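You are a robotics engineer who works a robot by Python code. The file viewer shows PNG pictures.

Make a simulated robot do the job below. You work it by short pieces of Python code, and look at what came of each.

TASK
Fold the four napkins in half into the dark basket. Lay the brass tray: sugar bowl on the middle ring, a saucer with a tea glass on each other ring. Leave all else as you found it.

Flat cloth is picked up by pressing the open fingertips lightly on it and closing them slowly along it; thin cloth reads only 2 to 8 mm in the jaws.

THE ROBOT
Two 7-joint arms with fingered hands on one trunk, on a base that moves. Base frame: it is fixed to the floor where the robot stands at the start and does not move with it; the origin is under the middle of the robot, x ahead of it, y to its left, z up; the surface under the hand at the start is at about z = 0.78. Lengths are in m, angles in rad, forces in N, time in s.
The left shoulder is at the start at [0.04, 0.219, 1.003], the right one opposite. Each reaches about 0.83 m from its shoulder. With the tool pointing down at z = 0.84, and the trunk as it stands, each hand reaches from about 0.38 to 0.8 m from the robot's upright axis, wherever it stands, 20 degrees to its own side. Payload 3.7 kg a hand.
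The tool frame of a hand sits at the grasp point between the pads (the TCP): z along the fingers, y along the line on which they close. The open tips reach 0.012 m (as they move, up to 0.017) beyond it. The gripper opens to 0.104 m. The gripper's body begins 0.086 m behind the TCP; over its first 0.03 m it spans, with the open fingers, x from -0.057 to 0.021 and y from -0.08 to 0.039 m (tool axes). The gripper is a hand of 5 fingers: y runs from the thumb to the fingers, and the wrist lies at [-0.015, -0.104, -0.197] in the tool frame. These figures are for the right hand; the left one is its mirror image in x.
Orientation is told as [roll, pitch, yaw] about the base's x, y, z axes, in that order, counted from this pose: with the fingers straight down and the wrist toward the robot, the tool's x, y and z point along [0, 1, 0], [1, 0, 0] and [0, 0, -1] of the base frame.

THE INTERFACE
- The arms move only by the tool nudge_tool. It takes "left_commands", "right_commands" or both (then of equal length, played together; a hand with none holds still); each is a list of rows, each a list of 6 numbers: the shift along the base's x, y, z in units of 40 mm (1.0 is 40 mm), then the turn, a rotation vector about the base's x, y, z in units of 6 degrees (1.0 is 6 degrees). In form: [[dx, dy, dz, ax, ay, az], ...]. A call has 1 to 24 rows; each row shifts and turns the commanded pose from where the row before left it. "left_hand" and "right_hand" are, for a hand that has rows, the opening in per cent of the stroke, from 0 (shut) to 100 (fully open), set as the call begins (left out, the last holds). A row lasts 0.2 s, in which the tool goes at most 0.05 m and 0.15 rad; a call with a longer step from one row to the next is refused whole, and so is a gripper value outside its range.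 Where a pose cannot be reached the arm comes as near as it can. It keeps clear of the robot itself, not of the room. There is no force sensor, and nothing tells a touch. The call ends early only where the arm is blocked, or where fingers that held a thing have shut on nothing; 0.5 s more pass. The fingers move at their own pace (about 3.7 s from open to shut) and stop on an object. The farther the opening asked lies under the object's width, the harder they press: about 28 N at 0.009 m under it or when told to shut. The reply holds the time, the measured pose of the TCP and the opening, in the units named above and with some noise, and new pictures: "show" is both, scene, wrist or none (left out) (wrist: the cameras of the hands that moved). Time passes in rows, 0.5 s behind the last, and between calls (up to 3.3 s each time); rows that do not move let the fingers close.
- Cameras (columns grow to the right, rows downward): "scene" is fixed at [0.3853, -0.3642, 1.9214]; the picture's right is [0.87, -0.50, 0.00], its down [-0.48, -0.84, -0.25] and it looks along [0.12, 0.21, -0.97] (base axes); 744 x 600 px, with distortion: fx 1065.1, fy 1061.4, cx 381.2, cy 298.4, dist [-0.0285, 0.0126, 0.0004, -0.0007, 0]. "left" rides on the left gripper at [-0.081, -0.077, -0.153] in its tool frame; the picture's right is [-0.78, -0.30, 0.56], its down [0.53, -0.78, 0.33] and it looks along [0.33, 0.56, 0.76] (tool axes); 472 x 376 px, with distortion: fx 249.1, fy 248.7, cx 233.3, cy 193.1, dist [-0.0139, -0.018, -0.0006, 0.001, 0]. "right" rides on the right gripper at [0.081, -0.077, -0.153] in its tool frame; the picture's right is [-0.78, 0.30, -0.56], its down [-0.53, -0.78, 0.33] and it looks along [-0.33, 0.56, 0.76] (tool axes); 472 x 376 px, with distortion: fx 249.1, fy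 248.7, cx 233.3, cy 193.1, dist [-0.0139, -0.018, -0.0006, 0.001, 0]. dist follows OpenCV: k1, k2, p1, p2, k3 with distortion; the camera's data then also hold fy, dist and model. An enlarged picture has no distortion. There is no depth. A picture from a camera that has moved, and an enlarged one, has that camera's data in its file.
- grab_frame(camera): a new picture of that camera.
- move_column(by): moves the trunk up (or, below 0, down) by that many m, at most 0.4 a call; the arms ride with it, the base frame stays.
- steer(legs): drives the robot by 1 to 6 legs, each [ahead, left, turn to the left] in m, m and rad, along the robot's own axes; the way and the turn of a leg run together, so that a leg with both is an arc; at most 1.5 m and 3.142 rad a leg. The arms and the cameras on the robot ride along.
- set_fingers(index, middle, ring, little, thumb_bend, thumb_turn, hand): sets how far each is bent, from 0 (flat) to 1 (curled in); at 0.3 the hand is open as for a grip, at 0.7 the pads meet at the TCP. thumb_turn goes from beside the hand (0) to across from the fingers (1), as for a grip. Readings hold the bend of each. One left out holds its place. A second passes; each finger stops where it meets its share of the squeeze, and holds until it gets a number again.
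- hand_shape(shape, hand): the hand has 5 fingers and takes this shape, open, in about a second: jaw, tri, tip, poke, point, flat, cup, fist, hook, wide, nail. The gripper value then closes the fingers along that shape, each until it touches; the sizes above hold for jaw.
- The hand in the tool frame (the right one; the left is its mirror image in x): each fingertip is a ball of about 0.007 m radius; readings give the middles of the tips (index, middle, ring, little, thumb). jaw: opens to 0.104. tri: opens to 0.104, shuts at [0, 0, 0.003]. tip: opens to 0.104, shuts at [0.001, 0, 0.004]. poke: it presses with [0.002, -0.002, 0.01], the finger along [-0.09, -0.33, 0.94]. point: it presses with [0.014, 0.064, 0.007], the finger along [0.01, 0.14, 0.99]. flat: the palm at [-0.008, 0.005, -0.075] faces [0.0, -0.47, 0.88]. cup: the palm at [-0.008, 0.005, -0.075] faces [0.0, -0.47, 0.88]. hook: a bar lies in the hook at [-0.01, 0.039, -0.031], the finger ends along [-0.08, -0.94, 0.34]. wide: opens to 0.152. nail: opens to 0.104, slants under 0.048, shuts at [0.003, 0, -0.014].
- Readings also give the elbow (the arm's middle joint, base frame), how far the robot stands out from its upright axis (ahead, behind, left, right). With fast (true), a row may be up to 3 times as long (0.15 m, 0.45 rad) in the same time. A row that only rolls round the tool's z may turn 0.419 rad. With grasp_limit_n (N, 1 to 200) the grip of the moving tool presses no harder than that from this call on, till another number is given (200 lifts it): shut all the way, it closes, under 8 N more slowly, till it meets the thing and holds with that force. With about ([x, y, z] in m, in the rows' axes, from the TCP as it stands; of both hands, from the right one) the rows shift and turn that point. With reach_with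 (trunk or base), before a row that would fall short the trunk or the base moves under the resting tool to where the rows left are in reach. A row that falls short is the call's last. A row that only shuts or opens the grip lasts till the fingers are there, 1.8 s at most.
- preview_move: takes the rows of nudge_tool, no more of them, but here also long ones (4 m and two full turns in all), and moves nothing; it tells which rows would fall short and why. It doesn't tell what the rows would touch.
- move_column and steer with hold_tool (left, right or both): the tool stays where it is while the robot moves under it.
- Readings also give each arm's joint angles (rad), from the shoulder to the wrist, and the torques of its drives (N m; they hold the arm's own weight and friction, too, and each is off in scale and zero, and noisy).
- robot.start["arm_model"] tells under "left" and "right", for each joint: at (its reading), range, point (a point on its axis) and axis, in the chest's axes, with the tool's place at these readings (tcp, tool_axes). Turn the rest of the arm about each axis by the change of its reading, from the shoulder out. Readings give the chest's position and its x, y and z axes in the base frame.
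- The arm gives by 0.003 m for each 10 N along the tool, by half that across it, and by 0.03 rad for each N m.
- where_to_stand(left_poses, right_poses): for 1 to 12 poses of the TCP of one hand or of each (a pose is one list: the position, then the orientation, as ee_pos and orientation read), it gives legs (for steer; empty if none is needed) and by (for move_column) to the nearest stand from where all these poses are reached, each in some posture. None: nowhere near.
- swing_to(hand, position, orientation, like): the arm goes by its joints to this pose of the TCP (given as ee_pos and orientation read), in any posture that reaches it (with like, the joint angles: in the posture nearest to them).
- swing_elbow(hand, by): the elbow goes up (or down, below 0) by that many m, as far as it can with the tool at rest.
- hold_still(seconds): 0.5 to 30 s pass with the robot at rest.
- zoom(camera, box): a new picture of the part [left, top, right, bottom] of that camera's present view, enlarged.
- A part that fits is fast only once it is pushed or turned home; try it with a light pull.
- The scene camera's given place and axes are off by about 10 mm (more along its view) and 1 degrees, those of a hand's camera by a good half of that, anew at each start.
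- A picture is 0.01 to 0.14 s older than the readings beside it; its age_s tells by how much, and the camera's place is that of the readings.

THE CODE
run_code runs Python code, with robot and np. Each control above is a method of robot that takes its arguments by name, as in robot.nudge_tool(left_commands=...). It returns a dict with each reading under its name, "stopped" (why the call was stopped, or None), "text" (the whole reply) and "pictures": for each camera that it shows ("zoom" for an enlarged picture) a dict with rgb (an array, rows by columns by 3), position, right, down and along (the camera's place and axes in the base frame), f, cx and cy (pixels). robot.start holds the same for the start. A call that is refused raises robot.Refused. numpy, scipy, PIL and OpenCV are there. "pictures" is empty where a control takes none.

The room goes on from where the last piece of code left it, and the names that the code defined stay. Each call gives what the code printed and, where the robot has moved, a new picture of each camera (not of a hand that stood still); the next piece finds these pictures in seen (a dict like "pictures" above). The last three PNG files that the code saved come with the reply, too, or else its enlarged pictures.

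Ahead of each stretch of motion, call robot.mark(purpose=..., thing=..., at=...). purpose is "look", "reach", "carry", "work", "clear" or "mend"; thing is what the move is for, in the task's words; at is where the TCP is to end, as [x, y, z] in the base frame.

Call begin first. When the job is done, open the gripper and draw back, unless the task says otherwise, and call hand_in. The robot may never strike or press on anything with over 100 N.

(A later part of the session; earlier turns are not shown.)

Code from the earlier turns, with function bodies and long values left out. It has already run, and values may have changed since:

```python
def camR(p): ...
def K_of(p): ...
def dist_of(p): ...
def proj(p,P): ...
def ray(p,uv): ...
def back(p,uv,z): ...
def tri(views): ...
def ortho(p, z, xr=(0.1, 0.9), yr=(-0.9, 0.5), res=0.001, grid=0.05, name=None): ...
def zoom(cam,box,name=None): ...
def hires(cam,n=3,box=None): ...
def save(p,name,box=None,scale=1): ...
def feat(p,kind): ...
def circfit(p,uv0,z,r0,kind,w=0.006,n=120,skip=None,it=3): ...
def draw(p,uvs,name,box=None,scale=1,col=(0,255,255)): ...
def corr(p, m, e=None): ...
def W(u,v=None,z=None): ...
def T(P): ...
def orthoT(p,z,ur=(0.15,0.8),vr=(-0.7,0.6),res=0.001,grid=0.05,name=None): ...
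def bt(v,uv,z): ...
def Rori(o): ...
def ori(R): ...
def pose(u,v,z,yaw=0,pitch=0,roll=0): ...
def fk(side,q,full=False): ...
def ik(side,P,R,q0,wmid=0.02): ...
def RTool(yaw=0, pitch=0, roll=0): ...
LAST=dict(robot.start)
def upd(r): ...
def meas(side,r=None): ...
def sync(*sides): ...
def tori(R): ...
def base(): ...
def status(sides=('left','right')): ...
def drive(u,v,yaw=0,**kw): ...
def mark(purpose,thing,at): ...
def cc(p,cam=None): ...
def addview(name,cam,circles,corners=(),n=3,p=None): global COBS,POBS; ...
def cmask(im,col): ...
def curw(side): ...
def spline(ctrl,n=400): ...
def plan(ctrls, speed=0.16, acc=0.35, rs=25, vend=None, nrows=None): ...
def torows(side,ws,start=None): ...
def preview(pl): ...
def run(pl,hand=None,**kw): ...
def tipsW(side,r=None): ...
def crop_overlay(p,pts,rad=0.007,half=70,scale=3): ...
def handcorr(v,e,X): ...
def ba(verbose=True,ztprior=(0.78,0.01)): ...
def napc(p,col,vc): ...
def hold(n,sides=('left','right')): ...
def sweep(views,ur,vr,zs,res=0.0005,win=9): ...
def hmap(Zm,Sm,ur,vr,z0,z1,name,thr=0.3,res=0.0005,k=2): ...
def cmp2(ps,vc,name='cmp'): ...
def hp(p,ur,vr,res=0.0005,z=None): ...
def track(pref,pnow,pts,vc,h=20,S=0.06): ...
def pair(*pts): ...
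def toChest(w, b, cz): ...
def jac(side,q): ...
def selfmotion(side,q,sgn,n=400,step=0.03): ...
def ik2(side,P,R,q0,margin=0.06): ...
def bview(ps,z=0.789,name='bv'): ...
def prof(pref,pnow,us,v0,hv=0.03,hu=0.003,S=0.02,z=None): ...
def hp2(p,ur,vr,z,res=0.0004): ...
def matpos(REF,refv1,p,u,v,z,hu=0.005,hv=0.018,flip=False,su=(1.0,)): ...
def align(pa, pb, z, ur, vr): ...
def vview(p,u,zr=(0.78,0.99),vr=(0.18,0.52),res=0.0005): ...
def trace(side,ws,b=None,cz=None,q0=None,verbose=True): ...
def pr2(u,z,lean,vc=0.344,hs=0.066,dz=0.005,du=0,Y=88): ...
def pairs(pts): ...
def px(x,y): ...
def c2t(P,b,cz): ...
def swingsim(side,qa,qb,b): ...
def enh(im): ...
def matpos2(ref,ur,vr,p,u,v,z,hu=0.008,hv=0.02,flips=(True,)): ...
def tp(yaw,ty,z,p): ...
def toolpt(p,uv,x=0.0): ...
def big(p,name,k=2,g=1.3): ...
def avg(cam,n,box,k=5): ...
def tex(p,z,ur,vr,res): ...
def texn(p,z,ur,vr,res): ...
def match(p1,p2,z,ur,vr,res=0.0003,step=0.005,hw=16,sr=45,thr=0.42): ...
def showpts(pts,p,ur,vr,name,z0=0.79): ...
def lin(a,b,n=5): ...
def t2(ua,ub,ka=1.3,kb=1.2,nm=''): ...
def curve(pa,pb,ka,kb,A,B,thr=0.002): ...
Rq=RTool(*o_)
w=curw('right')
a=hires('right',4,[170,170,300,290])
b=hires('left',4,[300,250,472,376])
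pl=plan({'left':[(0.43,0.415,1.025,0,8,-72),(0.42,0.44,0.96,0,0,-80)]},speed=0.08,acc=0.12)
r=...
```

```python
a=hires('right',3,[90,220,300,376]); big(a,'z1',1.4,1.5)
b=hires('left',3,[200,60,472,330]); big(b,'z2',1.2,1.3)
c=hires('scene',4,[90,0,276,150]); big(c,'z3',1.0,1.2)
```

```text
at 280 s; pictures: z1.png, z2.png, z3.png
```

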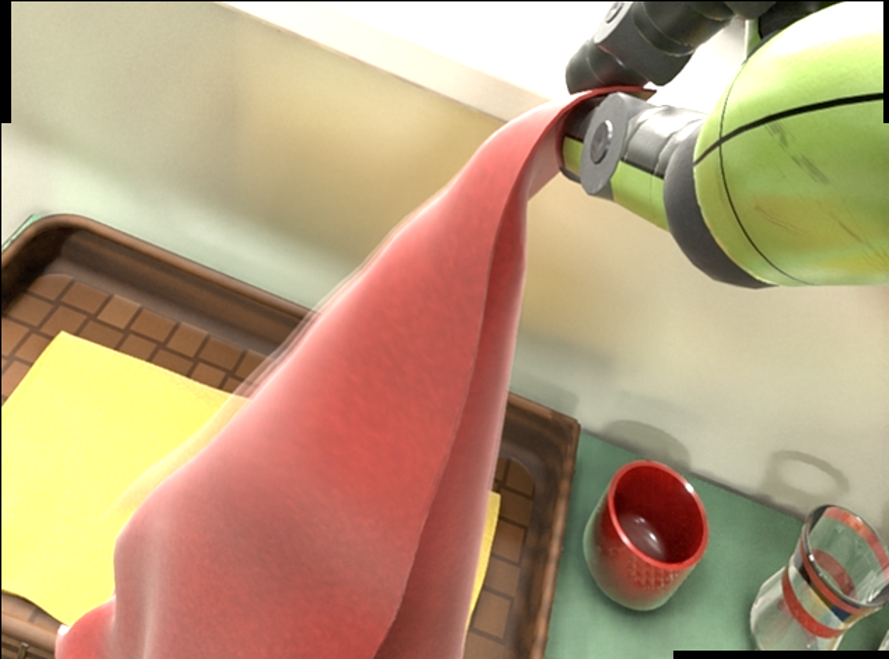

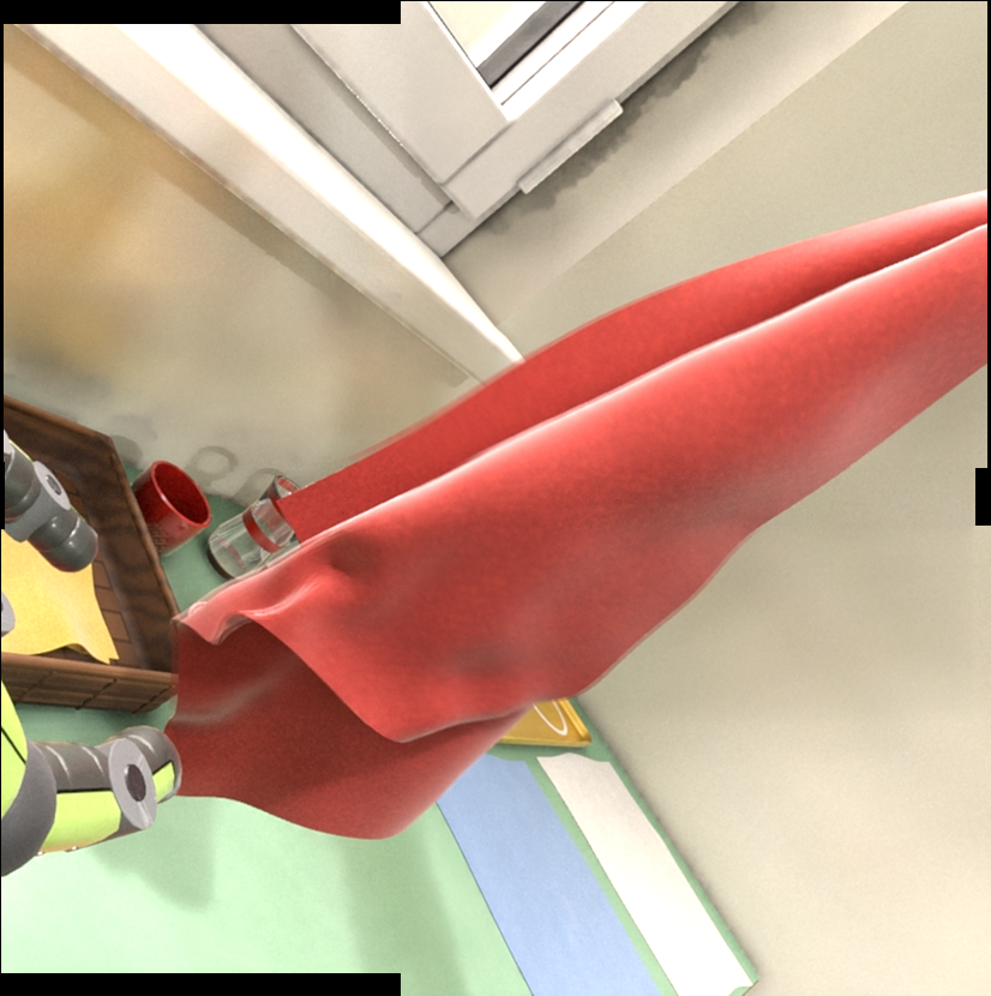

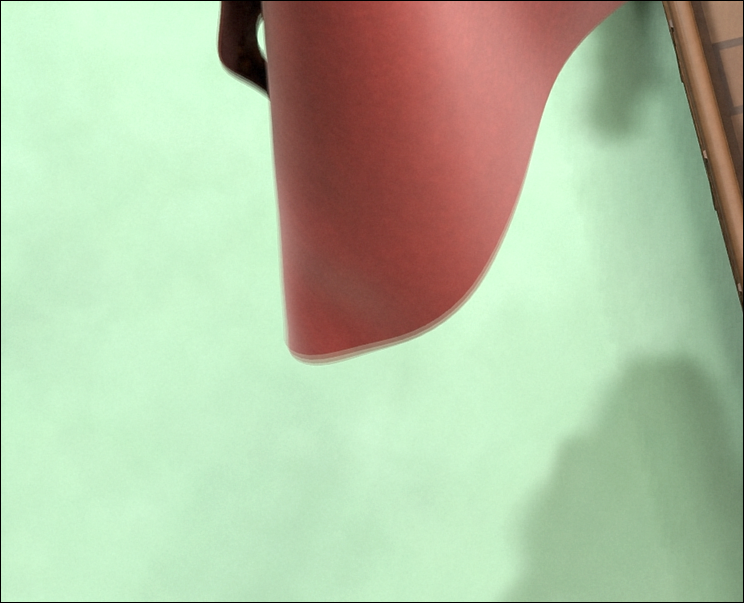

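```python
b=hires('left',6,[235,190,370,295]); big(b,'z2',1.3,1.5)
r=robot.grab_frame(camera='right'); 
a=hires('right',4,[90,290,250,376]); big(a,'z1',1.4,1.5)
```

```text
at 280 s; pictures: z2.png, z1.png
```

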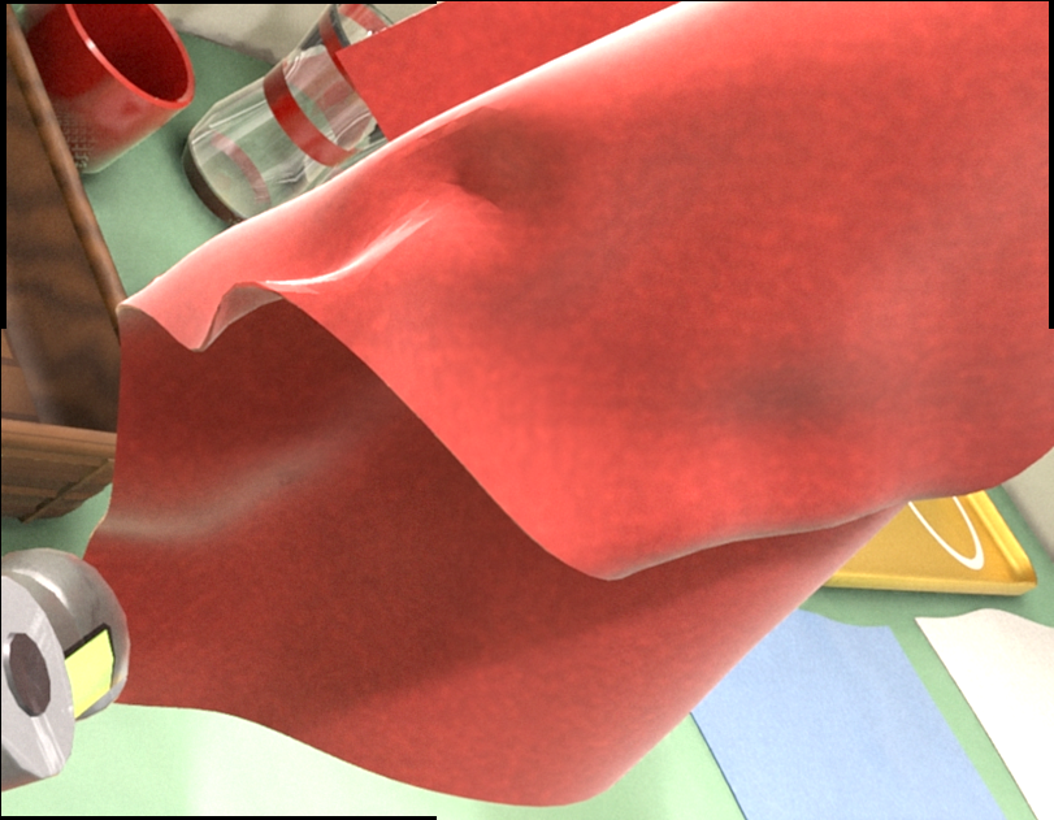

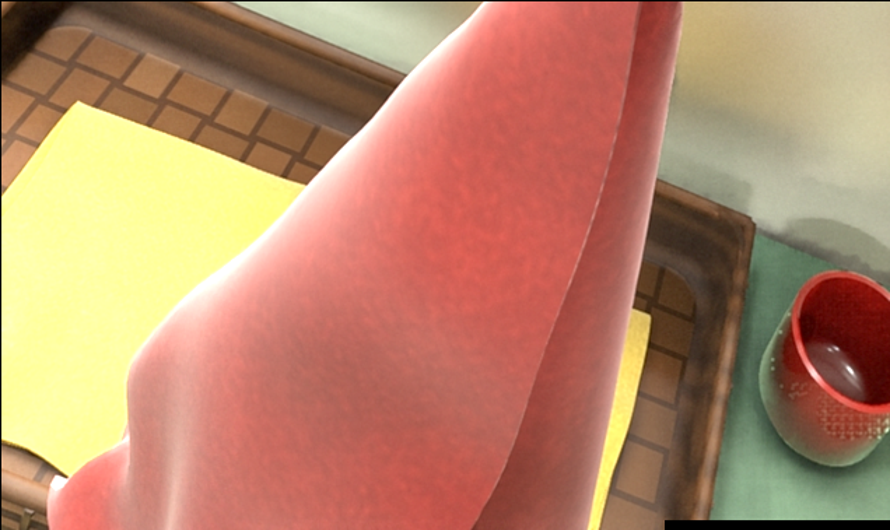

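```python
c=hires('scene',6,[110,0,234,100]); big(c,'z3',1.3,1.8)
B=cc(b); Cc=cc(c); GR=tipsW('right')[[0,4]].mean(0); print('pinch',T(GR))
def atd(p,uv,G,d):
    dr=ray(p,uv)[0]; o=p['position']-G; bq=o@dr; disc=bq*bq-(o@o-d*d)
    return [T(p['position']+t*dr).round(3) for t in (-bq-np.sqrt(max(disc,0)),-bq+np.sqrt(max(disc,0)))],disc>0
def axis_near(p,uv):
    dr=ray(p,uv)[0]; o=p['position']; t=-((o-GR)[:2]@dr[:2])/(dr[:2]@dr[:2]); return T(o+t*dr).round(3)
for nm,uv,d in [('crease on front edge',(610,578),0.238),('crease on side edge',(910,500),0.196),('X',(337,52),0.236)]:
    print(nm,atd(B,np.array(uv)/1.3,GR,d),axis_near(B,np.array(uv)/1.3))
print(T(B['position']),T(Cc['position']))
```

```text
pinch [0.4301 0.3012 1.1862]
crease on front edge ([array([0.365, 0.46 , 1.021]), array([0.404, 0.292, 0.95 ])], np.True_) [0.403 0.295 0.951]
crease on side edge ([array([0.374, 0.392, 1.022]), array([0.394, 0.288, 0.994])], np.True_) [0.393 0.294 0.996]
X ([array([0.401, 0.472, 1.026]), array([0.494, 0.314, 0.959])], np.True_) [0.483 0.332 0.967]
[0.3372 0.5811 1.0725] [ 0.4656 -0.2543  1.9212]
at 280 s; pictures: z3.png
```

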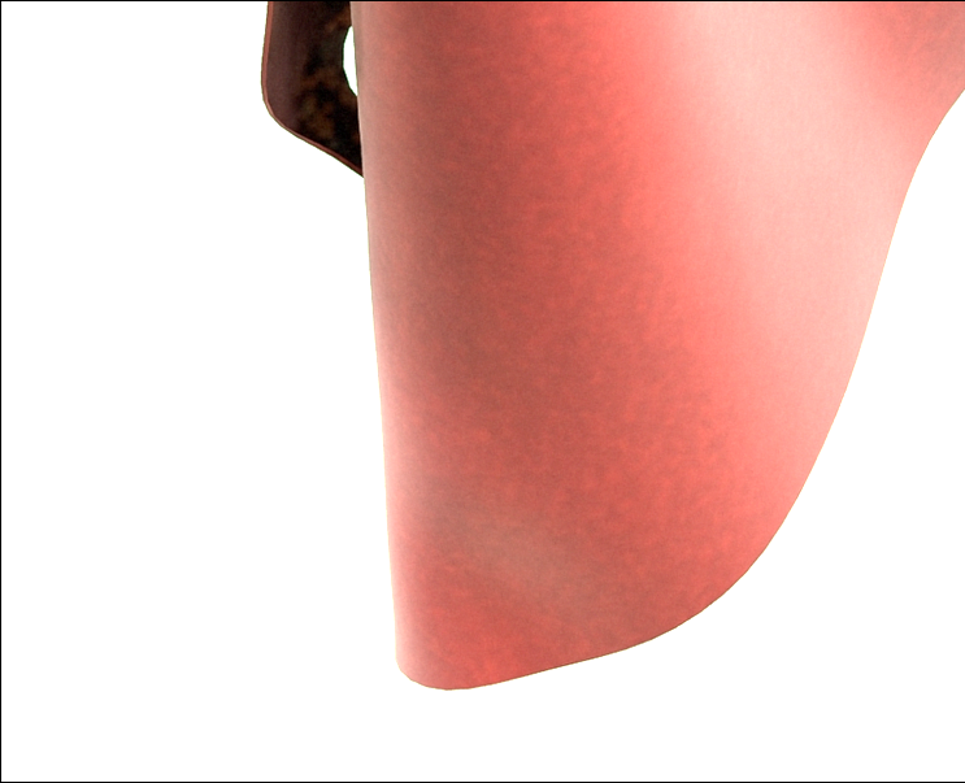

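```python
curve([(265,10),(262,60),(268,108),(290,132),(325,150),(360,175)],[(1050,450),(1000,482),(960,495),(910,500),(850,518),(750,540),(680,558),(610,578)],1.3,1.3,Cc,B,thr=0.02)
print('front edge/ hole'); curve([(352,25),(342,65),(355,95)],[(610,578),(560,550),(500,500),(430,420),(370,365),(280,293)],1.3,1.3,Cc,B,thr=0.02)
print('flute'); curve([(398,660),(440,688),(560,665),(700,605),(790,510),(880,270),(950,110)],[(900,505),(750,650),(610,790),(540,805),(400,785),(300,740),(220,712),(120,703)],1.3,1.3,Cc,B,thr=0.003)
for uv in [(268,108),(360,175)]:
    print([T(back(Cc,np.array(uv)/1.3,z)[0]).round(3) for z in (0.95,0.97,0.99,1.01)])
b2=hires('left',3,[200,100,472,330]); 
for X in [(0.403,0.295,0.951),(0.393,0.294,0.996)]: print(proj(Cc,W(*X))*1.3)
```

```text
(265, 10) [([0.3908, 0.3032, 1.0168], np.float64(0.0025)), ([0.3909, 0.3215, 0.9879], np.float64(0.0))]
(262, 60) [([0.3903, 0.2976, 1.0157], np.float64(0.0011)), ([0.39, 0.3078, 0.9994], np.float64(0.0))]
(268, 108) [([0.3905, 0.292, 1.0146], np.float64(0.0002)), ([0.3896, 0.2994, 1.0022], np.float64(0.0))]
(290, 132) [([0.3917, 0.2884, 1.0139], np.float64(0.0008)), ([0.3912, 0.2978, 0.9984], np.float64(0.0))]
(325, 150) [([0.3938, 0.2851, 1.0132], np.float64(0.0022)), ([0.3939, 0.3019, 0.9856], np.float64(0.0))]
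(360, 175) [([0.3959, 0.2809, 1.0123], np.float64(0.0035)), ([0.3966, 0.304, 0.9744], np.float64(0.0))]
front edge/ hole
(352, 25) [([0.3993, 0.3318, 0.9631], np.float64(0.0))]
(342, 65) [([0.3968, 0.3263, 0.9635], np.float64(0.0))]
(355, 95) [([0.3974, 0.3225, 0.9621], np.float64(0.0))]
flute
(398, 660) [([0.3827, 0.2631, 0.9251], np.float64(0.0)), ([0.382, 0.2677, 0.9162], np.float64(0.0))]
(440, 688) [([0.3879, 0.2531, 0.9341], np.float64(0.0)), ([0.3857, 0.2679, 0.9053], np.float64(0.0001))]
(560, 665) [([0.4057, 0.2303, 0.9767], np.float64(0.0006)), ([0.4006, 0.2772, 0.8854], np.float64(0.0))]
(700, 605) [([0.4201, 0.2914, 0.8651], np.float64(0.0))]
(790, 510) []
(880, 270) []
(950, 110) []
[array([0.385, 0.331, 0.95 ]), array([0.387, 0.319, 0.97 ]), array([0.389, 0.307, 0.99 ]), array([0.39 , 0.295, 1.01 ])]
[array([0.395, 0.318, 0.95 ]), array([0.396, 0.307, 0.97 ]), array([0.398, 0.295, 0.99 ]), array([0.399, 0.283, 1.01 ])]
[[459.6699 314.3662]]
[[314.7156 165.3343]]
at 280 s; pictures: 2411_zoom.png, 2412_zoom.png, 2413_zoom.png
```

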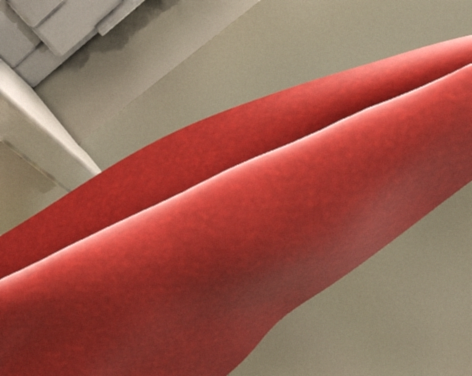

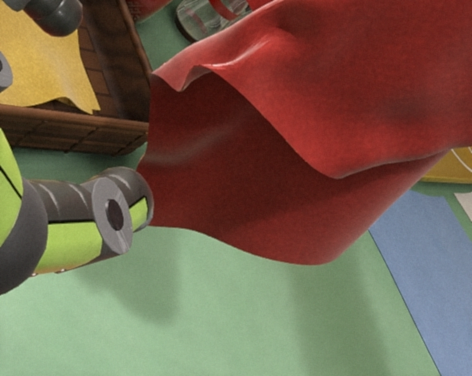

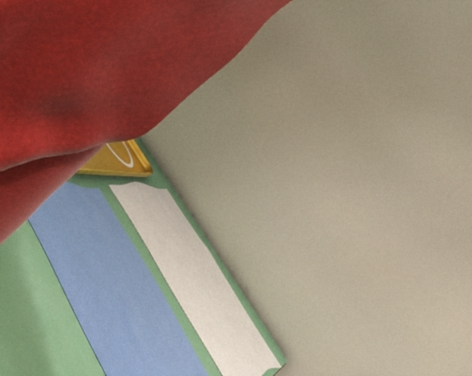

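```python
for tgt in [(0.45,0.24,1.17,30,10,-45),(0.45,0.24,1.17,45,15,-45),(0.48,0.24,1.17,60,10,-45),(0.48,0.24,1.17,0,25,-35),(0.48,0.24,1.17,20,25,-40)]:
    o=trace('right',lin(curw('right'),tgt,6),verbose=False); print(tgt,round(o[-1][1],4),o[-1][0].round(2), (RTool(*tgt[3:])@np.array([0.707,0,0.707])).round(2))
```

```text
(0.45, 0.24, 1.17, 30, 10, -45) 0.0 [ 2.36  0.42 -1.52  1.69  1.24 -1.66  0.44] [ 0.15  0.09 -0.98]
(0.45, 0.24, 1.17, 45, 15, -45) 0.0 [ 2.28  0.6  -1.42  1.84  1.22 -1.45  0.33] [ 0.18  0.18 -0.97]
(0.48, 0.24, 1.17, 60, 10, -45) 0.0 [ 2.17  0.64 -1.33  1.71  1.36 -1.29 -0.06] [ 0.09  0.15 -0.98]
(0.48, 0.24, 1.17, 0, 25, -35) 0.0 [ 2.37  0.24 -1.67  1.51  1.09 -1.83  0.92] [ 0.42  0.17 -0.89]
(0.48, 0.24, 1.17, 20, 25, -40) 0.0 [ 2.34  0.42 -1.59  1.72  1.05 -1.63  0.76] [ 0.37  0.23 -0.9 ]
at 280 s; pictures: none, as the robot has not moved
```

```python
mark('mend','red napkin',(0.44,0.255,1.175))
pl=plan({'right':[(0.44,0.255,1.175,15,8,-48)]},speed=0.1,acc=0.15,rs=30)
r=preview(pl)
if 'every row' in r['text']:
    r=run(pl); status(('right',))
```

```text
preview rows 16 : every row is in reach
right fingertips at the last pose, as now bent (base frame): [[0.495, 0.135, 1.171], [0.482, 0.174, 1.22], [0.476, 0.169, 1.236], [0.474, 0.164, 1.247], [0.483, 0.132, 1.174]]
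t 284.0 stopped None base [-0.0389  0.3432 -0.175 ] chest z 1.0021
  right [0.4402 0.2558 1.1742] ypr [ 15.    7.9 -48. ] open 0.0 meas-cmd mm [ 0.2  0.8 -0.8] 
     q [2.457, 0.201, -1.676, 1.494, 1.304, -1.815, 0.564] tau [16.27, 1.68, 4.13, -3.94, -1.19, 0.05, 0.11] elbow [0.2  0.08 1.25]
at 284 s; pictures: scene, right
```

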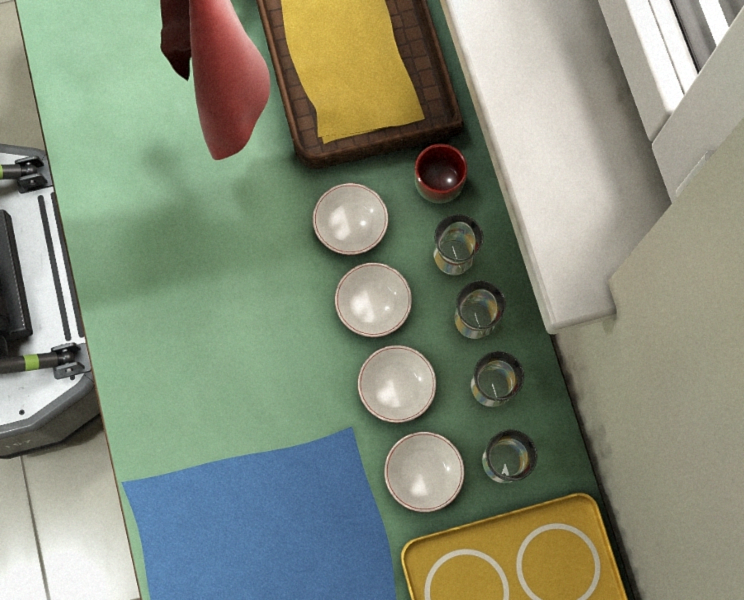

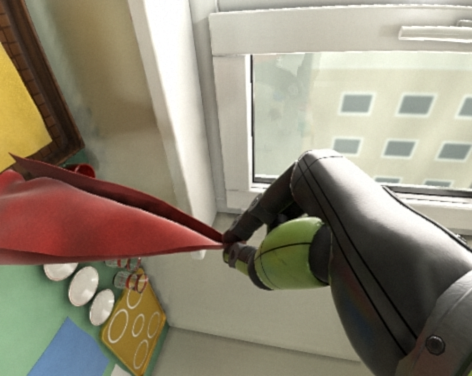

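```python
for _ in range(3): robot.grab_frame(camera='left')
b=hires('left',4,[215,120,472,330]); big(b,'z2',1.0,1.4)
c=hires('scene',4,[100,0,286,150]); big(c,'z3',1.2,1.3)
a=hires('right',2,[0,188,472,376]); big(a,'z1',1.0,1.3)
```

```text
at 285 s; pictures: z2.png, z3.png, z1.png
```

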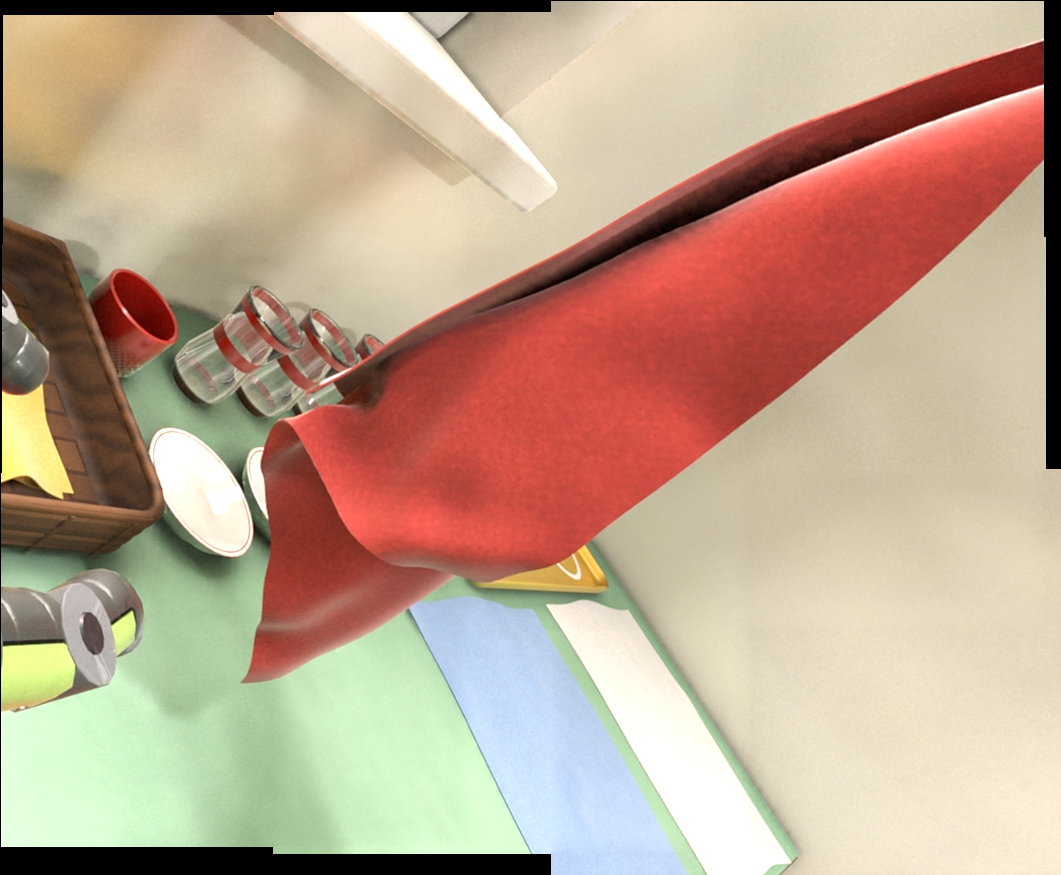

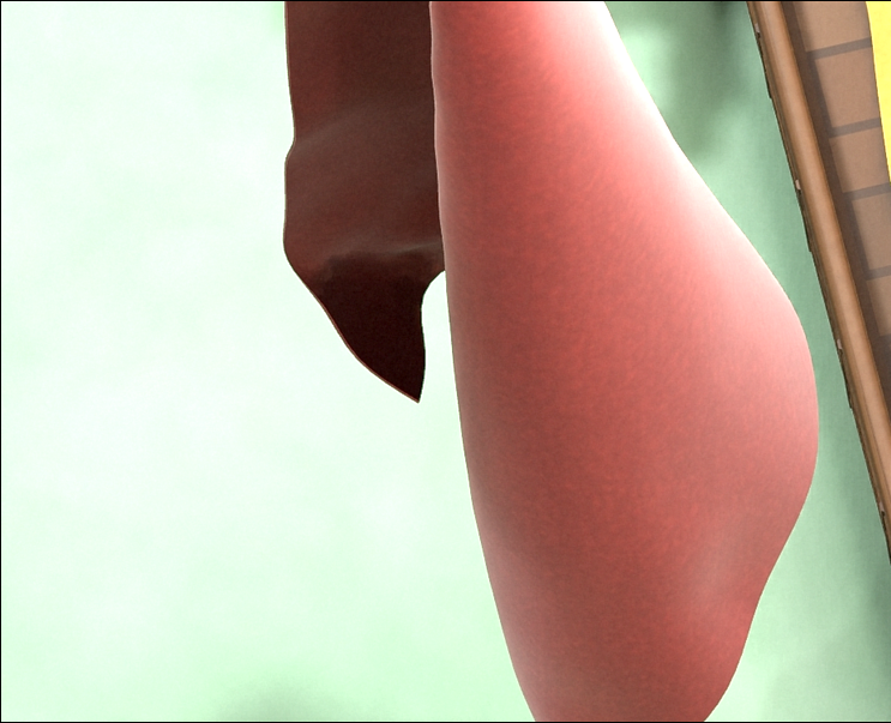

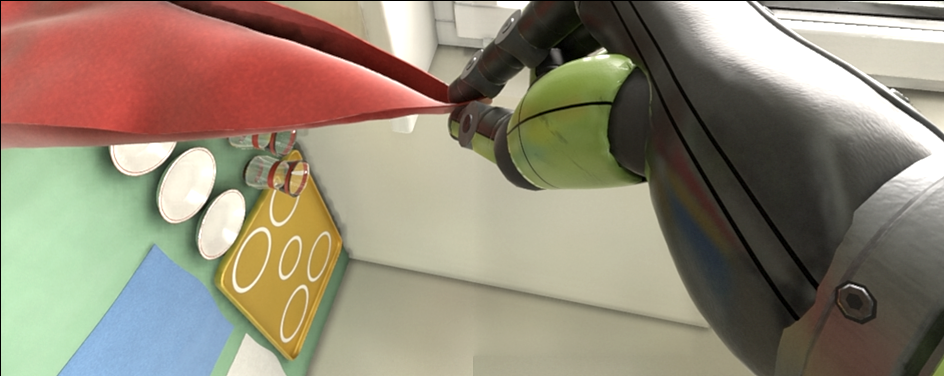

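```python
B,Cc=cc(b),cc(c); GR=tipsW('right')[[0,4]].mean(0); print('pinch',T(GR))
sil=[(1000,200),(900,295),(780,395),(680,475),(600,535),(560,563),(520,570),(470,575),(440,572),(400,565),(370,550),(340,515),(315,465),(290,422)]
print('side edge'); curve([(287,10),(290,90),(293,145),(286,190),(284,245),(300,280),(330,325),(360,362),(418,402)],sil,1.2,1.0,Cc,B,thr=0.004)
print('front edge'); curve([(443,270),(428,285),(421,310),(425,350)],sil,1.2,1.0,Cc,B,thr=0.004)
print([T(back(Cc,np.array((418,402))/1.2,z)[0]).round(3) for z in (0.93,0.94,0.95,0.96,0.97,0.98)])
a=hires('right',5,[0,140,130,275]); big(a,'z1',1.3,1.5)
```

```text
pinch [0.4403 0.2524 1.1723]
side edge
(287, 10) [([0.4124, 0.2519, 1.0937], np.float64(0.0)), ([0.4041, 0.3301, 0.9659], np.float64(0.0))]
(290, 90) [([0.4079, 0.2505, 1.0696], np.float64(0.0)), ([0.4009, 0.3123, 0.9653], np.float64(0.0001))]
(293, 145) [([0.4048, 0.2495, 1.0521], np.float64(0.0)), ([0.3987, 0.2985, 0.9675], np.float64(0.0001))]
(286, 190) [([0.3998, 0.2537, 1.0293], np.float64(0.0)), ([0.3956, 0.2855, 0.9734], np.float64(0.0001))]
(284, 245) [([0.3948, 0.2578, 1.0017], np.float64(0.0)), ([0.3933, 0.2681, 0.9832], np.float64(0.0))]
(300, 280) [([0.3961, 0.2505, 1.0001], np.float64(0.0)), ([0.3946, 0.2609, 0.9811], np.float64(0.0))]
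(330, 325) [([0.4002, 0.2359, 1.0067], np.float64(0.0)), ([0.3979, 0.2542, 0.9725], np.float64(0.0001))]
(360, 362) [([0.4048, 0.2213, 1.0167], np.float64(0.0001)), ([0.4013, 0.2484, 0.9652], np.float64(0.0001))]
(418, 402) [([0.4154, 0.1951, 1.046], np.float64(0.0001)), ([0.41, 0.2455, 0.9479], np.float64(0.0001))]
front edge
(443, 270) [([0.4286, 0.1881, 1.1054], np.float64(0.0001)), ([0.4211, 0.2767, 0.9419], np.float64(0.0002))]
(428, 285) [([0.4248, 0.1929, 1.0925], np.float64(0.0)), ([0.4177, 0.2737, 0.943], np.float64(0.0002))]
(421, 310) [([0.422, 0.1947, 1.0809], np.float64(0.0001)), ([0.4147, 0.2677, 0.9442], np.float64(0.0002))]
(425, 350) [([0.4204, 0.1924, 1.0704], np.float64(0.0001)), ([0.4136, 0.2587, 0.944], np.float64(0.0))]
[array([0.409, 0.255, 0.93 ]), array([0.409, 0.25 , 0.94 ]), array([0.41 , 0.244, 0.95 ]), array([0.411, 0.239, 0.96 ]), array([0.411, 0.234, 0.97 ]), array([0.412, 0.229, 0.98 ])]
at 285 s; pictures: z1.png
```

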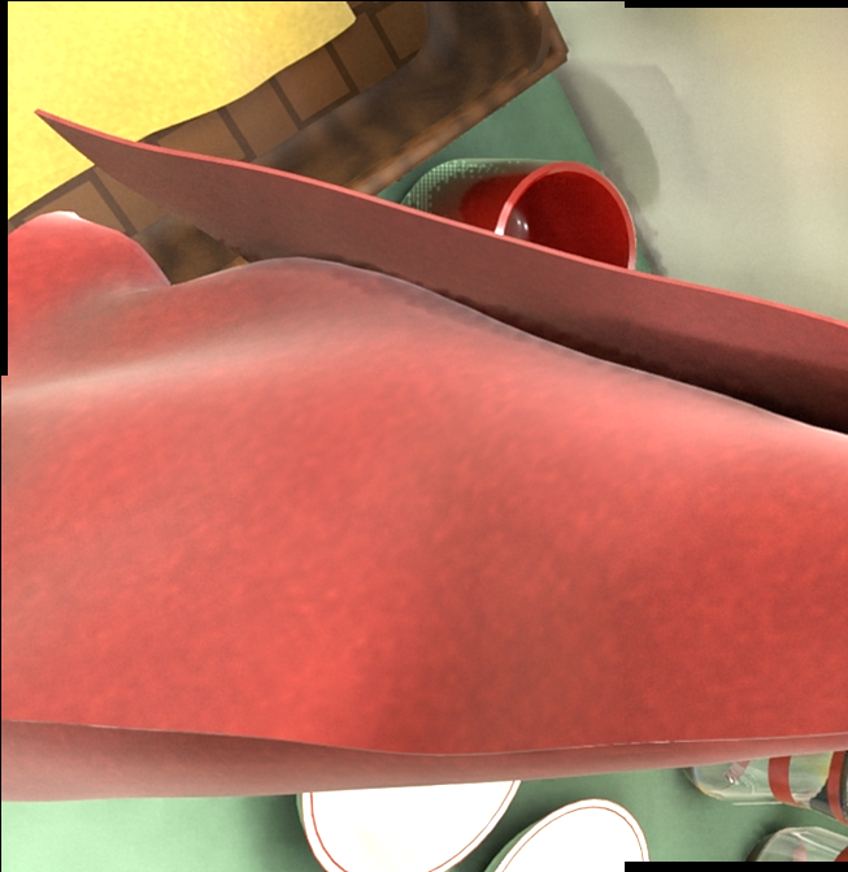

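```python
for v in (0.255,0.40):
  for yaw,roll in [(90,-80),(105,-80),(120,-80),(120,-60),(135,-70)]:
    tgt=(0.405,v,0.955,yaw,0,roll)
    o=trace('left',lin(curw('left'),tgt,8),verbose=False); q=o[-1][0]; print(tgt,round(o[-1][1],4),q.round(2))
for tgt in [(0.50,0.40,1.175,15,8,-48),(0.50,0.35,1.175,0,15,-40),(0.50,0.25,1.175,-15,20,-35),(0.55,0.25,1.175,-30,20,-30)]:
    o=trace('right',lin(curw('right'),tgt,6),verbose=False); print(tgt,round(o[-1][1],4),o[-1][0].round(2))
```

```text
(0.405, 0.255, 0.955, 90, 0, -80) 0.0435 [ 0.63 -0.34 -1.16  1.76 -1.26 -1.95  2.34]
(0.405, 0.255, 0.955, 105, 0, -80) 0.0792 [ 0.6  -0.34 -1.14  1.67 -1.41 -1.95  2.38]
(0.405, 0.255, 0.955, 120, 0, -80) 0.1155 [ 0.57 -0.34 -1.11  1.6  -1.56 -1.95  2.39]
(0.405, 0.255, 0.955, 120, 0, -60) 0.1518 [ 2.28 -0.34 -2.01  1.11  1.78 -1.95  2.94]
(0.405, 0.255, 0.955, 135, 0, -70) 0.1679 [ 0.53 -0.34 -1.04  1.61 -1.63 -1.95  2.32]
(0.405, 0.4, 0.955, 90, 0, -80) 0.0 [ 0.53 -0.24 -0.95  2.09 -1.35 -1.95  2.05]
(0.405, 0.4, 0.955, 105, 0, -80) 0.0119 [ 0.5  -0.34 -0.89  1.9  -1.58 -1.95  2.13]
(0.405, 0.4, 0.955, 120, 0, -80) 0.0438 [ 0.49 -0.34 -0.86  1.78 -1.72 -1.95  2.22]
(0.405, 0.4, 0.955, 120, 0, -60) 0.118 [ 2.74 -0.34 -2.51  1.54  2.35 -1.53  2.94]
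(0.405, 0.4, 0.955, 135, 0, -70) 0.0957 [ 0.48 -0.34 -0.78  1.76 -1.78 -1.95  2.16]
(0.5, 0.4, 1.175, 15, 8, -48) 0.0041 [ 2.29 -0.34 -1.57  0.72  1.07 -1.75  0.34]
(0.5, 0.35, 1.175, 0, 15, -40) 0.0 [ 2.31 -0.25 -1.67  0.8   1.13 -1.83  0.61]
(0.5, 0.25, 1.175, -15, 20, -35) 0.0 [ 2.37 -0.01 -1.81  1.07  1.19 -1.9   0.86]
(0.55, 0.25, 1.175, -30, 20, -30) 0.0031 [ 2.16 -0.34 -1.57  0.27  0.74 -1.86  0.63]
at 285 s; pictures: none, as the robot has not moved
```

```python
for (u,v) in [(0.405,0.255),(0.43,0.30),(0.45,0.34),(0.42,0.36),(0.40,0.40)]:
    res=[]
    for yaw in (40,50,60,70,80,90):
        o=trace('left',lin(curw('left'),(u,v,0.955,yaw,0,-80),6),verbose=False); q=o[-1][0]
        if o[-1][1]<0.001 and q[1]>-0.25 and abs(q[5])<1.88: res.append(yaw)
    res2=[]
    for yaw,p,rl in [(15,8,-48),(0,15,-40),(0,25,-30),(-15,25,-30),(-15,30,-20),(-30,35,-20),(-30,40,-10),(-45,45,0),(-60,40,10)]:
        o=trace('right',lin(curw('right'),(u+0.04,v,1.175,yaw,p,rl),6),verbose=False); q=o[-1][0]
        if o[-1][1]<0.001 and q[1]>-0.28 and abs(q[5])<1.92: res2.append((yaw,p,rl))
    print((u,v),res,res2)
```

```text
(0.405, 0.255) [40] [(15, 8, -48), (0, 15, -40), (0, 25, -30), (-15, 30, -20)]
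(0.43, 0.3) [40, 50] [(15, 8, -48), (0, 15, -40), (0, 25, -30), (-15, 30, -20)]
(0.45, 0.34) [40, 50, 60] [(15, 8, -48), (0, 15, -40), (0, 25, -30), (-15, 25, -30), (-15, 30, -20)]
(0.42, 0.36) [40] [(15, 8, -48), (0, 15, -40), (0, 25, -30), (-15, 30, -20)]
(0.4, 0.4) [] [(15, 8, -48), (0, 25, -30), (-15, 30, -20)]
at 285 s; pictures: none, as the robot has not moved
```

```python
A=cc(a); X,res=tri([(A,np.array((37,110))/1.3),(B,np.array((307,391)))]); print('X',T(X).round(4),np.round(res,4),np.linalg.norm(X-GR)); print('rel',(T(X)-T(GR)).round(3))
for tgt in [(0.50,0.27,1.18,80,8,-45),(0.52,0.27,1.18,95,8,-45),(0.54,0.27,1.18,80,8,-45)]:
    o=trace('right',lin(curw('right'),tgt,6),verbose=False); print(tgt,round(o[-1][1],4),o[-1][0].round(2))
for u in (0.40,0.45,0.48):
  for yaw in (-90,-105,-120):
    tgt=(u,0.33,0.95,yaw,0,80)
    o=trace('left',lin(curw('left'),tgt,12),verbose=False); print(tgt,round(max(x[1] for x in o),4),o[-1][0].round(2))
```

```text
X [0.4662 0.3033 0.9599] [0.0007 0.0007] 0.2199588367980774
rel [ 0.026  0.051 -0.212]
(0.5, 0.27, 1.18, 80, 8, -45) 0.0 [ 2.11  0.6  -1.29  1.51  1.65 -1.14 -0.54]
(0.52, 0.27, 1.18, 95, 8, -45) 0.0 [ 1.97  0.56 -1.13  1.3   1.84 -1.2  -0.96]
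(0.54, 0.27, 1.18, 80, 8, -45) 0.0 [ 2.06  0.53 -1.27  1.34  1.65 -1.13 -0.66]
(0.4, 0.33, 0.95, -90, 0, 80) 0.0 [ 1.79  0.56 -1.8   2.45  0.11 -1.2   0.28]
(0.4, 0.33, 0.95, -105, 0, 80) 0.0 [ 1.55  0.79 -1.56  2.41  0.2  -0.73 -0.07]
(0.4, 0.33, 0.95, -120, 0, 80) 0.0 [ 1.47  0.9  -1.47  2.29  0.73 -0.29 -0.65]
(0.45, 0.33, 0.95, -90, 0, 80) 0.0 [ 1.74  0.59 -1.76  2.29  0.11 -1.02  0.21]
(0.45, 0.33, 0.95, -105, 0, 80) 0.0 [ 1.49  0.77 -1.5   2.24  0.3  -0.58 -0.2 ]
(0.45, 0.33, 0.95, -120, 0, 80) 0.0 [ 1.61  0.85 -1.63  2.1   0.94 -0.13 -0.82]
(0.48, 0.33, 0.95, -90, 0, 80) 0.0 [ 1.72  0.6  -1.74  2.19  0.12 -0.92  0.18]
(0.48, 0.33, 0.95, -105, 0, 80) 0.0 [ 1.47  0.74 -1.47  2.13  0.38 -0.51 -0.3 ]
(0.48, 0.33, 0.95, -120, 0, 80) 0.0 [ 1.46  0.8  -1.44  1.98  1.54 -0.21 -1.49]
at 285 s; pictures: none, as the robot has not moved
```

```python
mark('mend','red napkin',(0.40,0.335,0.97))
pl=plan({'right':[(0.48,0.26,1.18,52,8,-46),(0.52,0.265,1.18,88,8,-45)],'left':[(0.40,0.46,0.99,-55,0,0),(0.40,0.335,0.972,-102,0,80)]},speed=0.12,acc=0.2,rs=38)
r=preview(pl)
if 'every row' in r['text']:
    r=run(pl,hand={'left':30}); status()
```

```text
preview rows 28 : every row is in reach
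left fingertips at the last pose, as now bent (base frame): [[0.463, 0.197, 0.971], [0.434, 0.248, 0.987], [0.431, 0.252, 1.005], [0.427, 0.256, 1.018], [0.488, 0.249, 0.971]]
right fingertips at the last pose, as now bent (base frame): [[0.573, 0.13, 1.176], [0.534, 0.128, 1.227], [0.538, 0.121, 1.242], [0.543, 0.117, 1.254], [0.573, 0.119, 1.179]]
t 292.0 stopped None base [-0.0389  0.3432 -0.175 ] chest z 1.0026
  left [0.4006 0.3351 0.9713] ypr [-101.6   -0.    80.1] open 0.0293 meas-cmd mm [ 0.6  0.1 -0.7] 
     q [1.529, 0.771, -1.447, 2.435, 0.314, -0.84, -0.136] tau [11.9, 0.15, 5.25, -0.14, -0.61, 0.16, 0.05] elbow [0.24 0.77 0.99]
  right [0.5196 0.2654 1.1792] ypr [ 87.8   8.  -45. ] open 0.0 meas-cmd mm [-0.4  0.4 -0.8] 
     q [2.061, 0.585, -1.262, 1.374, 1.799, -1.124, -0.803] tau [19.58, -1.2, 5.31, -1.4, -0.11, 0.99, 0.08] elbow [ 0.24 -0.04  1.14]
at 292 s; pictures: scene, right, left
```

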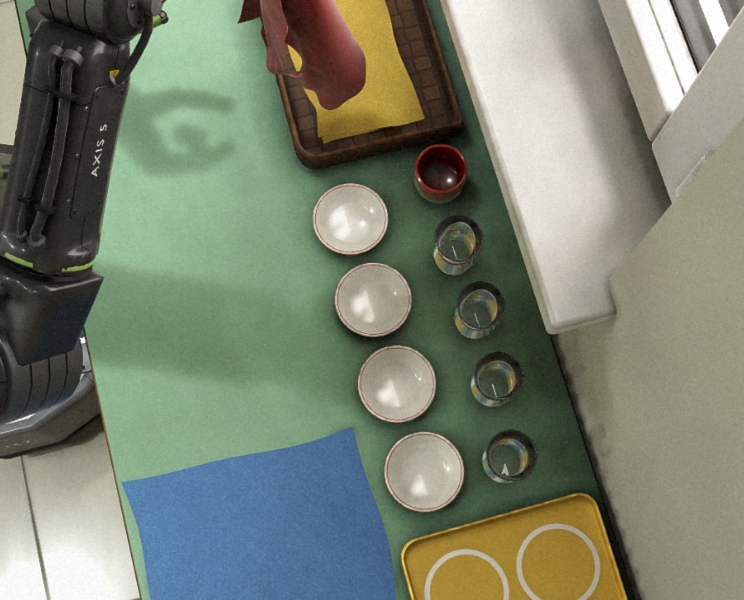

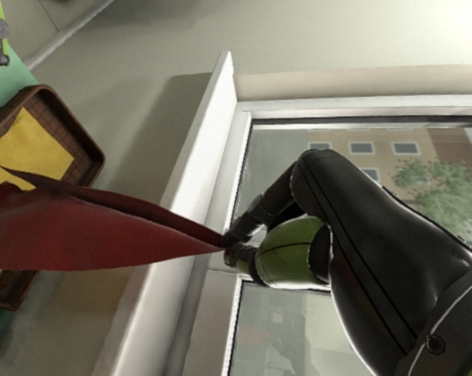

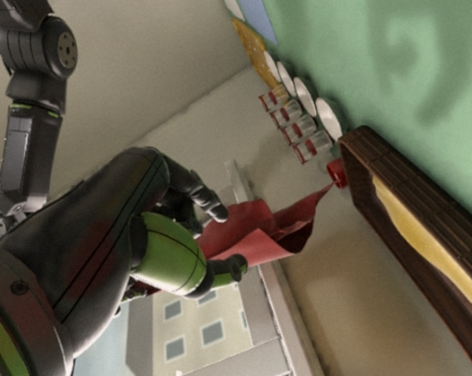

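```python
for _ in range(3): robot.grab_frame(camera='left')
b=hires('left',2); big(b,'z2',1.0,1.3)
c=hires('scene',4,[170,0,356,150]); big(c,'z3',1.0,1.3)
a=hires('right',4,[0,120,200,300]); big(a,'z1',1.1,1.3)
```

```text
at 292 s; pictures: z2.png, z3.png, z1.png
```

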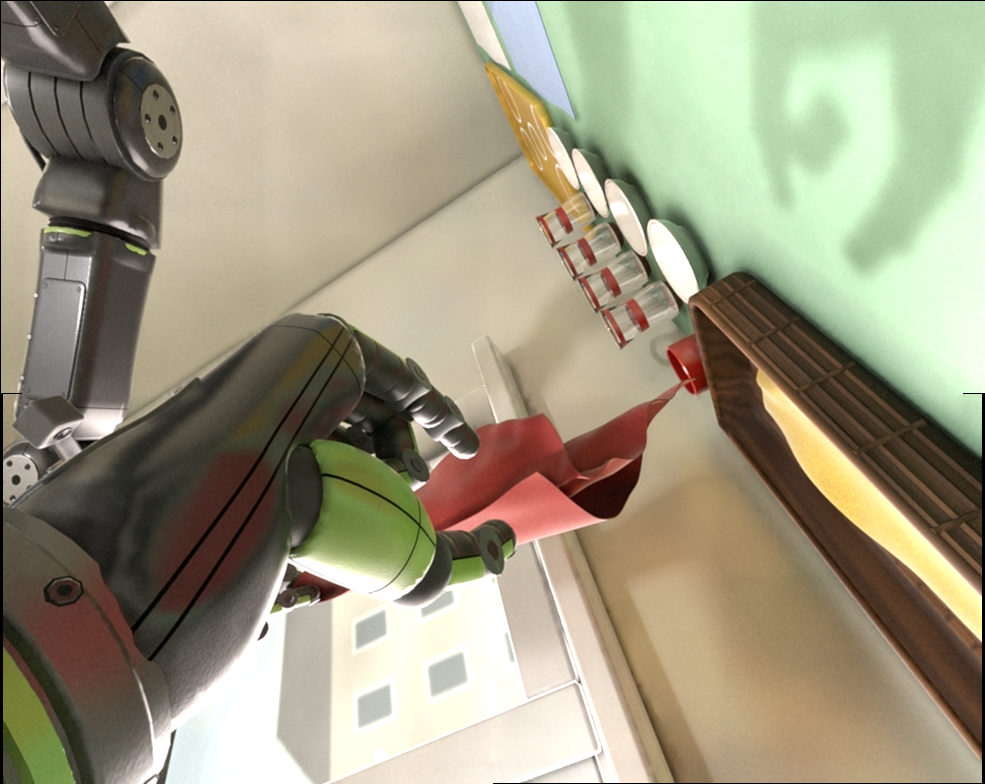

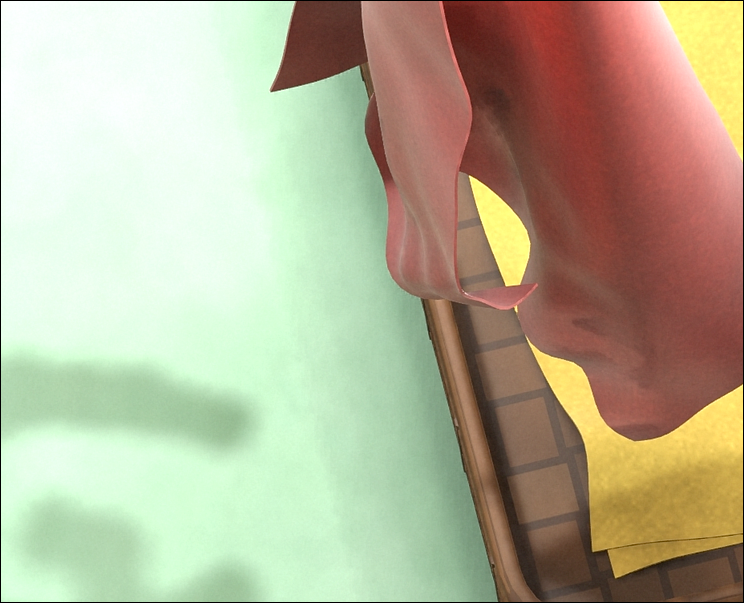

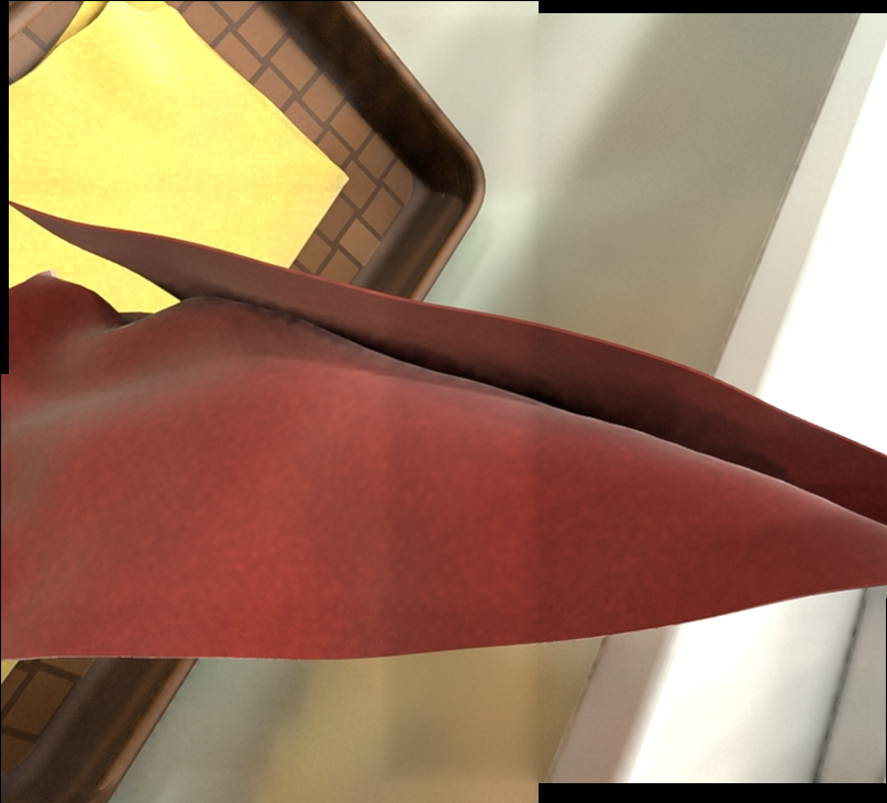

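```python
A,B,Cc=cc(a),cc(b),cc(c)
X,res=tri([(A,np.array((10,203))/1.1),(B,np.array((537,473))),(Cc,np.array((271,91)))]); print('X',T(X).round(4),np.round(res,4)); Xc=T(X)
X,res=tri([(B,np.array((537,473))),(Cc,np.array((271,91)))]); print('X',T(X).round(4),np.round(res,4))
print('vertical'); curve([(280,65),(287,40),(296,3)],[(537,473),(515,484),(490,502),(465,518),(440,531)],1,1,Cc,B,thr=0.004)
print('lower'); curve([(300,86),(330,77),(360,65)],[(537,473),(552,484),(570,498),(590,513),(608,519)],1,1,Cc,B,thr=0.004)
print('C flute'); curve([(365,20),(366,120),(385,180),(390,270)],[(440,470),(480,425),(520,418),(545,414),(562,445),(575,470)],1,1,Cc,B,thr=0.004)
```

```text
X [0.475  0.2946 0.9602] [0.0044 0.0009 0.0035]
X [0.4745 0.2927 0.9592] [0.0013 0.0013]
vertical
(280, 65) [([0.4776, 0.2918, 0.9694], np.float64(0.0))]
(287, 40) [([0.4807, 0.2907, 0.9821], np.float64(0.0))]
(296, 3) [([0.4848, 0.2903, 0.9985], np.float64(0.0))]
lower
(300, 86) [([0.4812, 0.2899, 0.9608], np.float64(0.0))]
(330, 77) [([0.4891, 0.2915, 0.9588], np.float64(0.0))]
(360, 65) [([0.4972, 0.2942, 0.9562], np.float64(0.0))]
C flute
(365, 20) []
(366, 120) [([0.4929, 0.2403, 1.0263], np.float64(0.0)), ([0.4955, 0.287, 0.9418], np.float64(0.0001))]
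(385, 180) [([0.4939, 0.2318, 1.012], np.float64(0.0001)), ([0.4961, 0.2689, 0.9428], np.float64(0.0))]
(390, 270) [([0.4911, 0.2395, 0.9524], np.float64(0.0)), ([0.4913, 0.2437, 0.9442], np.float64(0.0))]
at 292 s; pictures: none, as the robot has not moved
```

```python
Q=np.array([0.4868,0.2935,0.9675]); o_=(-100,0,86); Rq=RTool(*o_); tcp=Q-0.0035*Rq[:,2]
mark('mend','red napkin',tcp)
pl=plan({'left':[tuple(tcp-0.045*np.array([1,0,0]))+(-100,0,84),tuple(tcp)+o_]},speed=0.08,acc=0.25,vend=(0.04,0.02))
r=preview(pl)
if 'every row' in r['text']:
    r=run(pl,hand=22); status(('left',)); print(T(tipsW('left'))[[0,4]].round(4))
    b=hires('left',4,[180,170,330,300]); big(b,'z2',1.5,1.3)
    c=hires('scene',6,[200,0,324,100]); big(c,'z3',1.0,1.3)
```

```text
preview rows 9 : every row is in reach
left fingertips at the last pose, as now bent (base frame): [[0.538, 0.141, 0.967], [0.502, 0.187, 0.979], [0.497, 0.192, 0.996], [0.492, 0.196, 1.007], [0.555, 0.184, 0.967]]
t 294.2 stopped None base [-0.0389  0.3432 -0.175 ] chest z 1.0017
  left [0.485  0.295  0.9668] ypr [-99.8   0.1  85.9] open 0.0242 meas-cmd mm [ 1.7  0.9 -0.9] 
     q [1.459, 0.592, -1.466, 2.114, 0.122, -0.714, -0.148] tau [13.8, -0.65, 6.56, 0.87, -0.67, 0.21, 0.05] elbow [0.27 0.72 0.97]
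[[0.4854 0.2766 0.9665]
 [0.4909 0.3129 0.9663]]
at 294 s; pictures: scene, left, z2.png, z3.png
```

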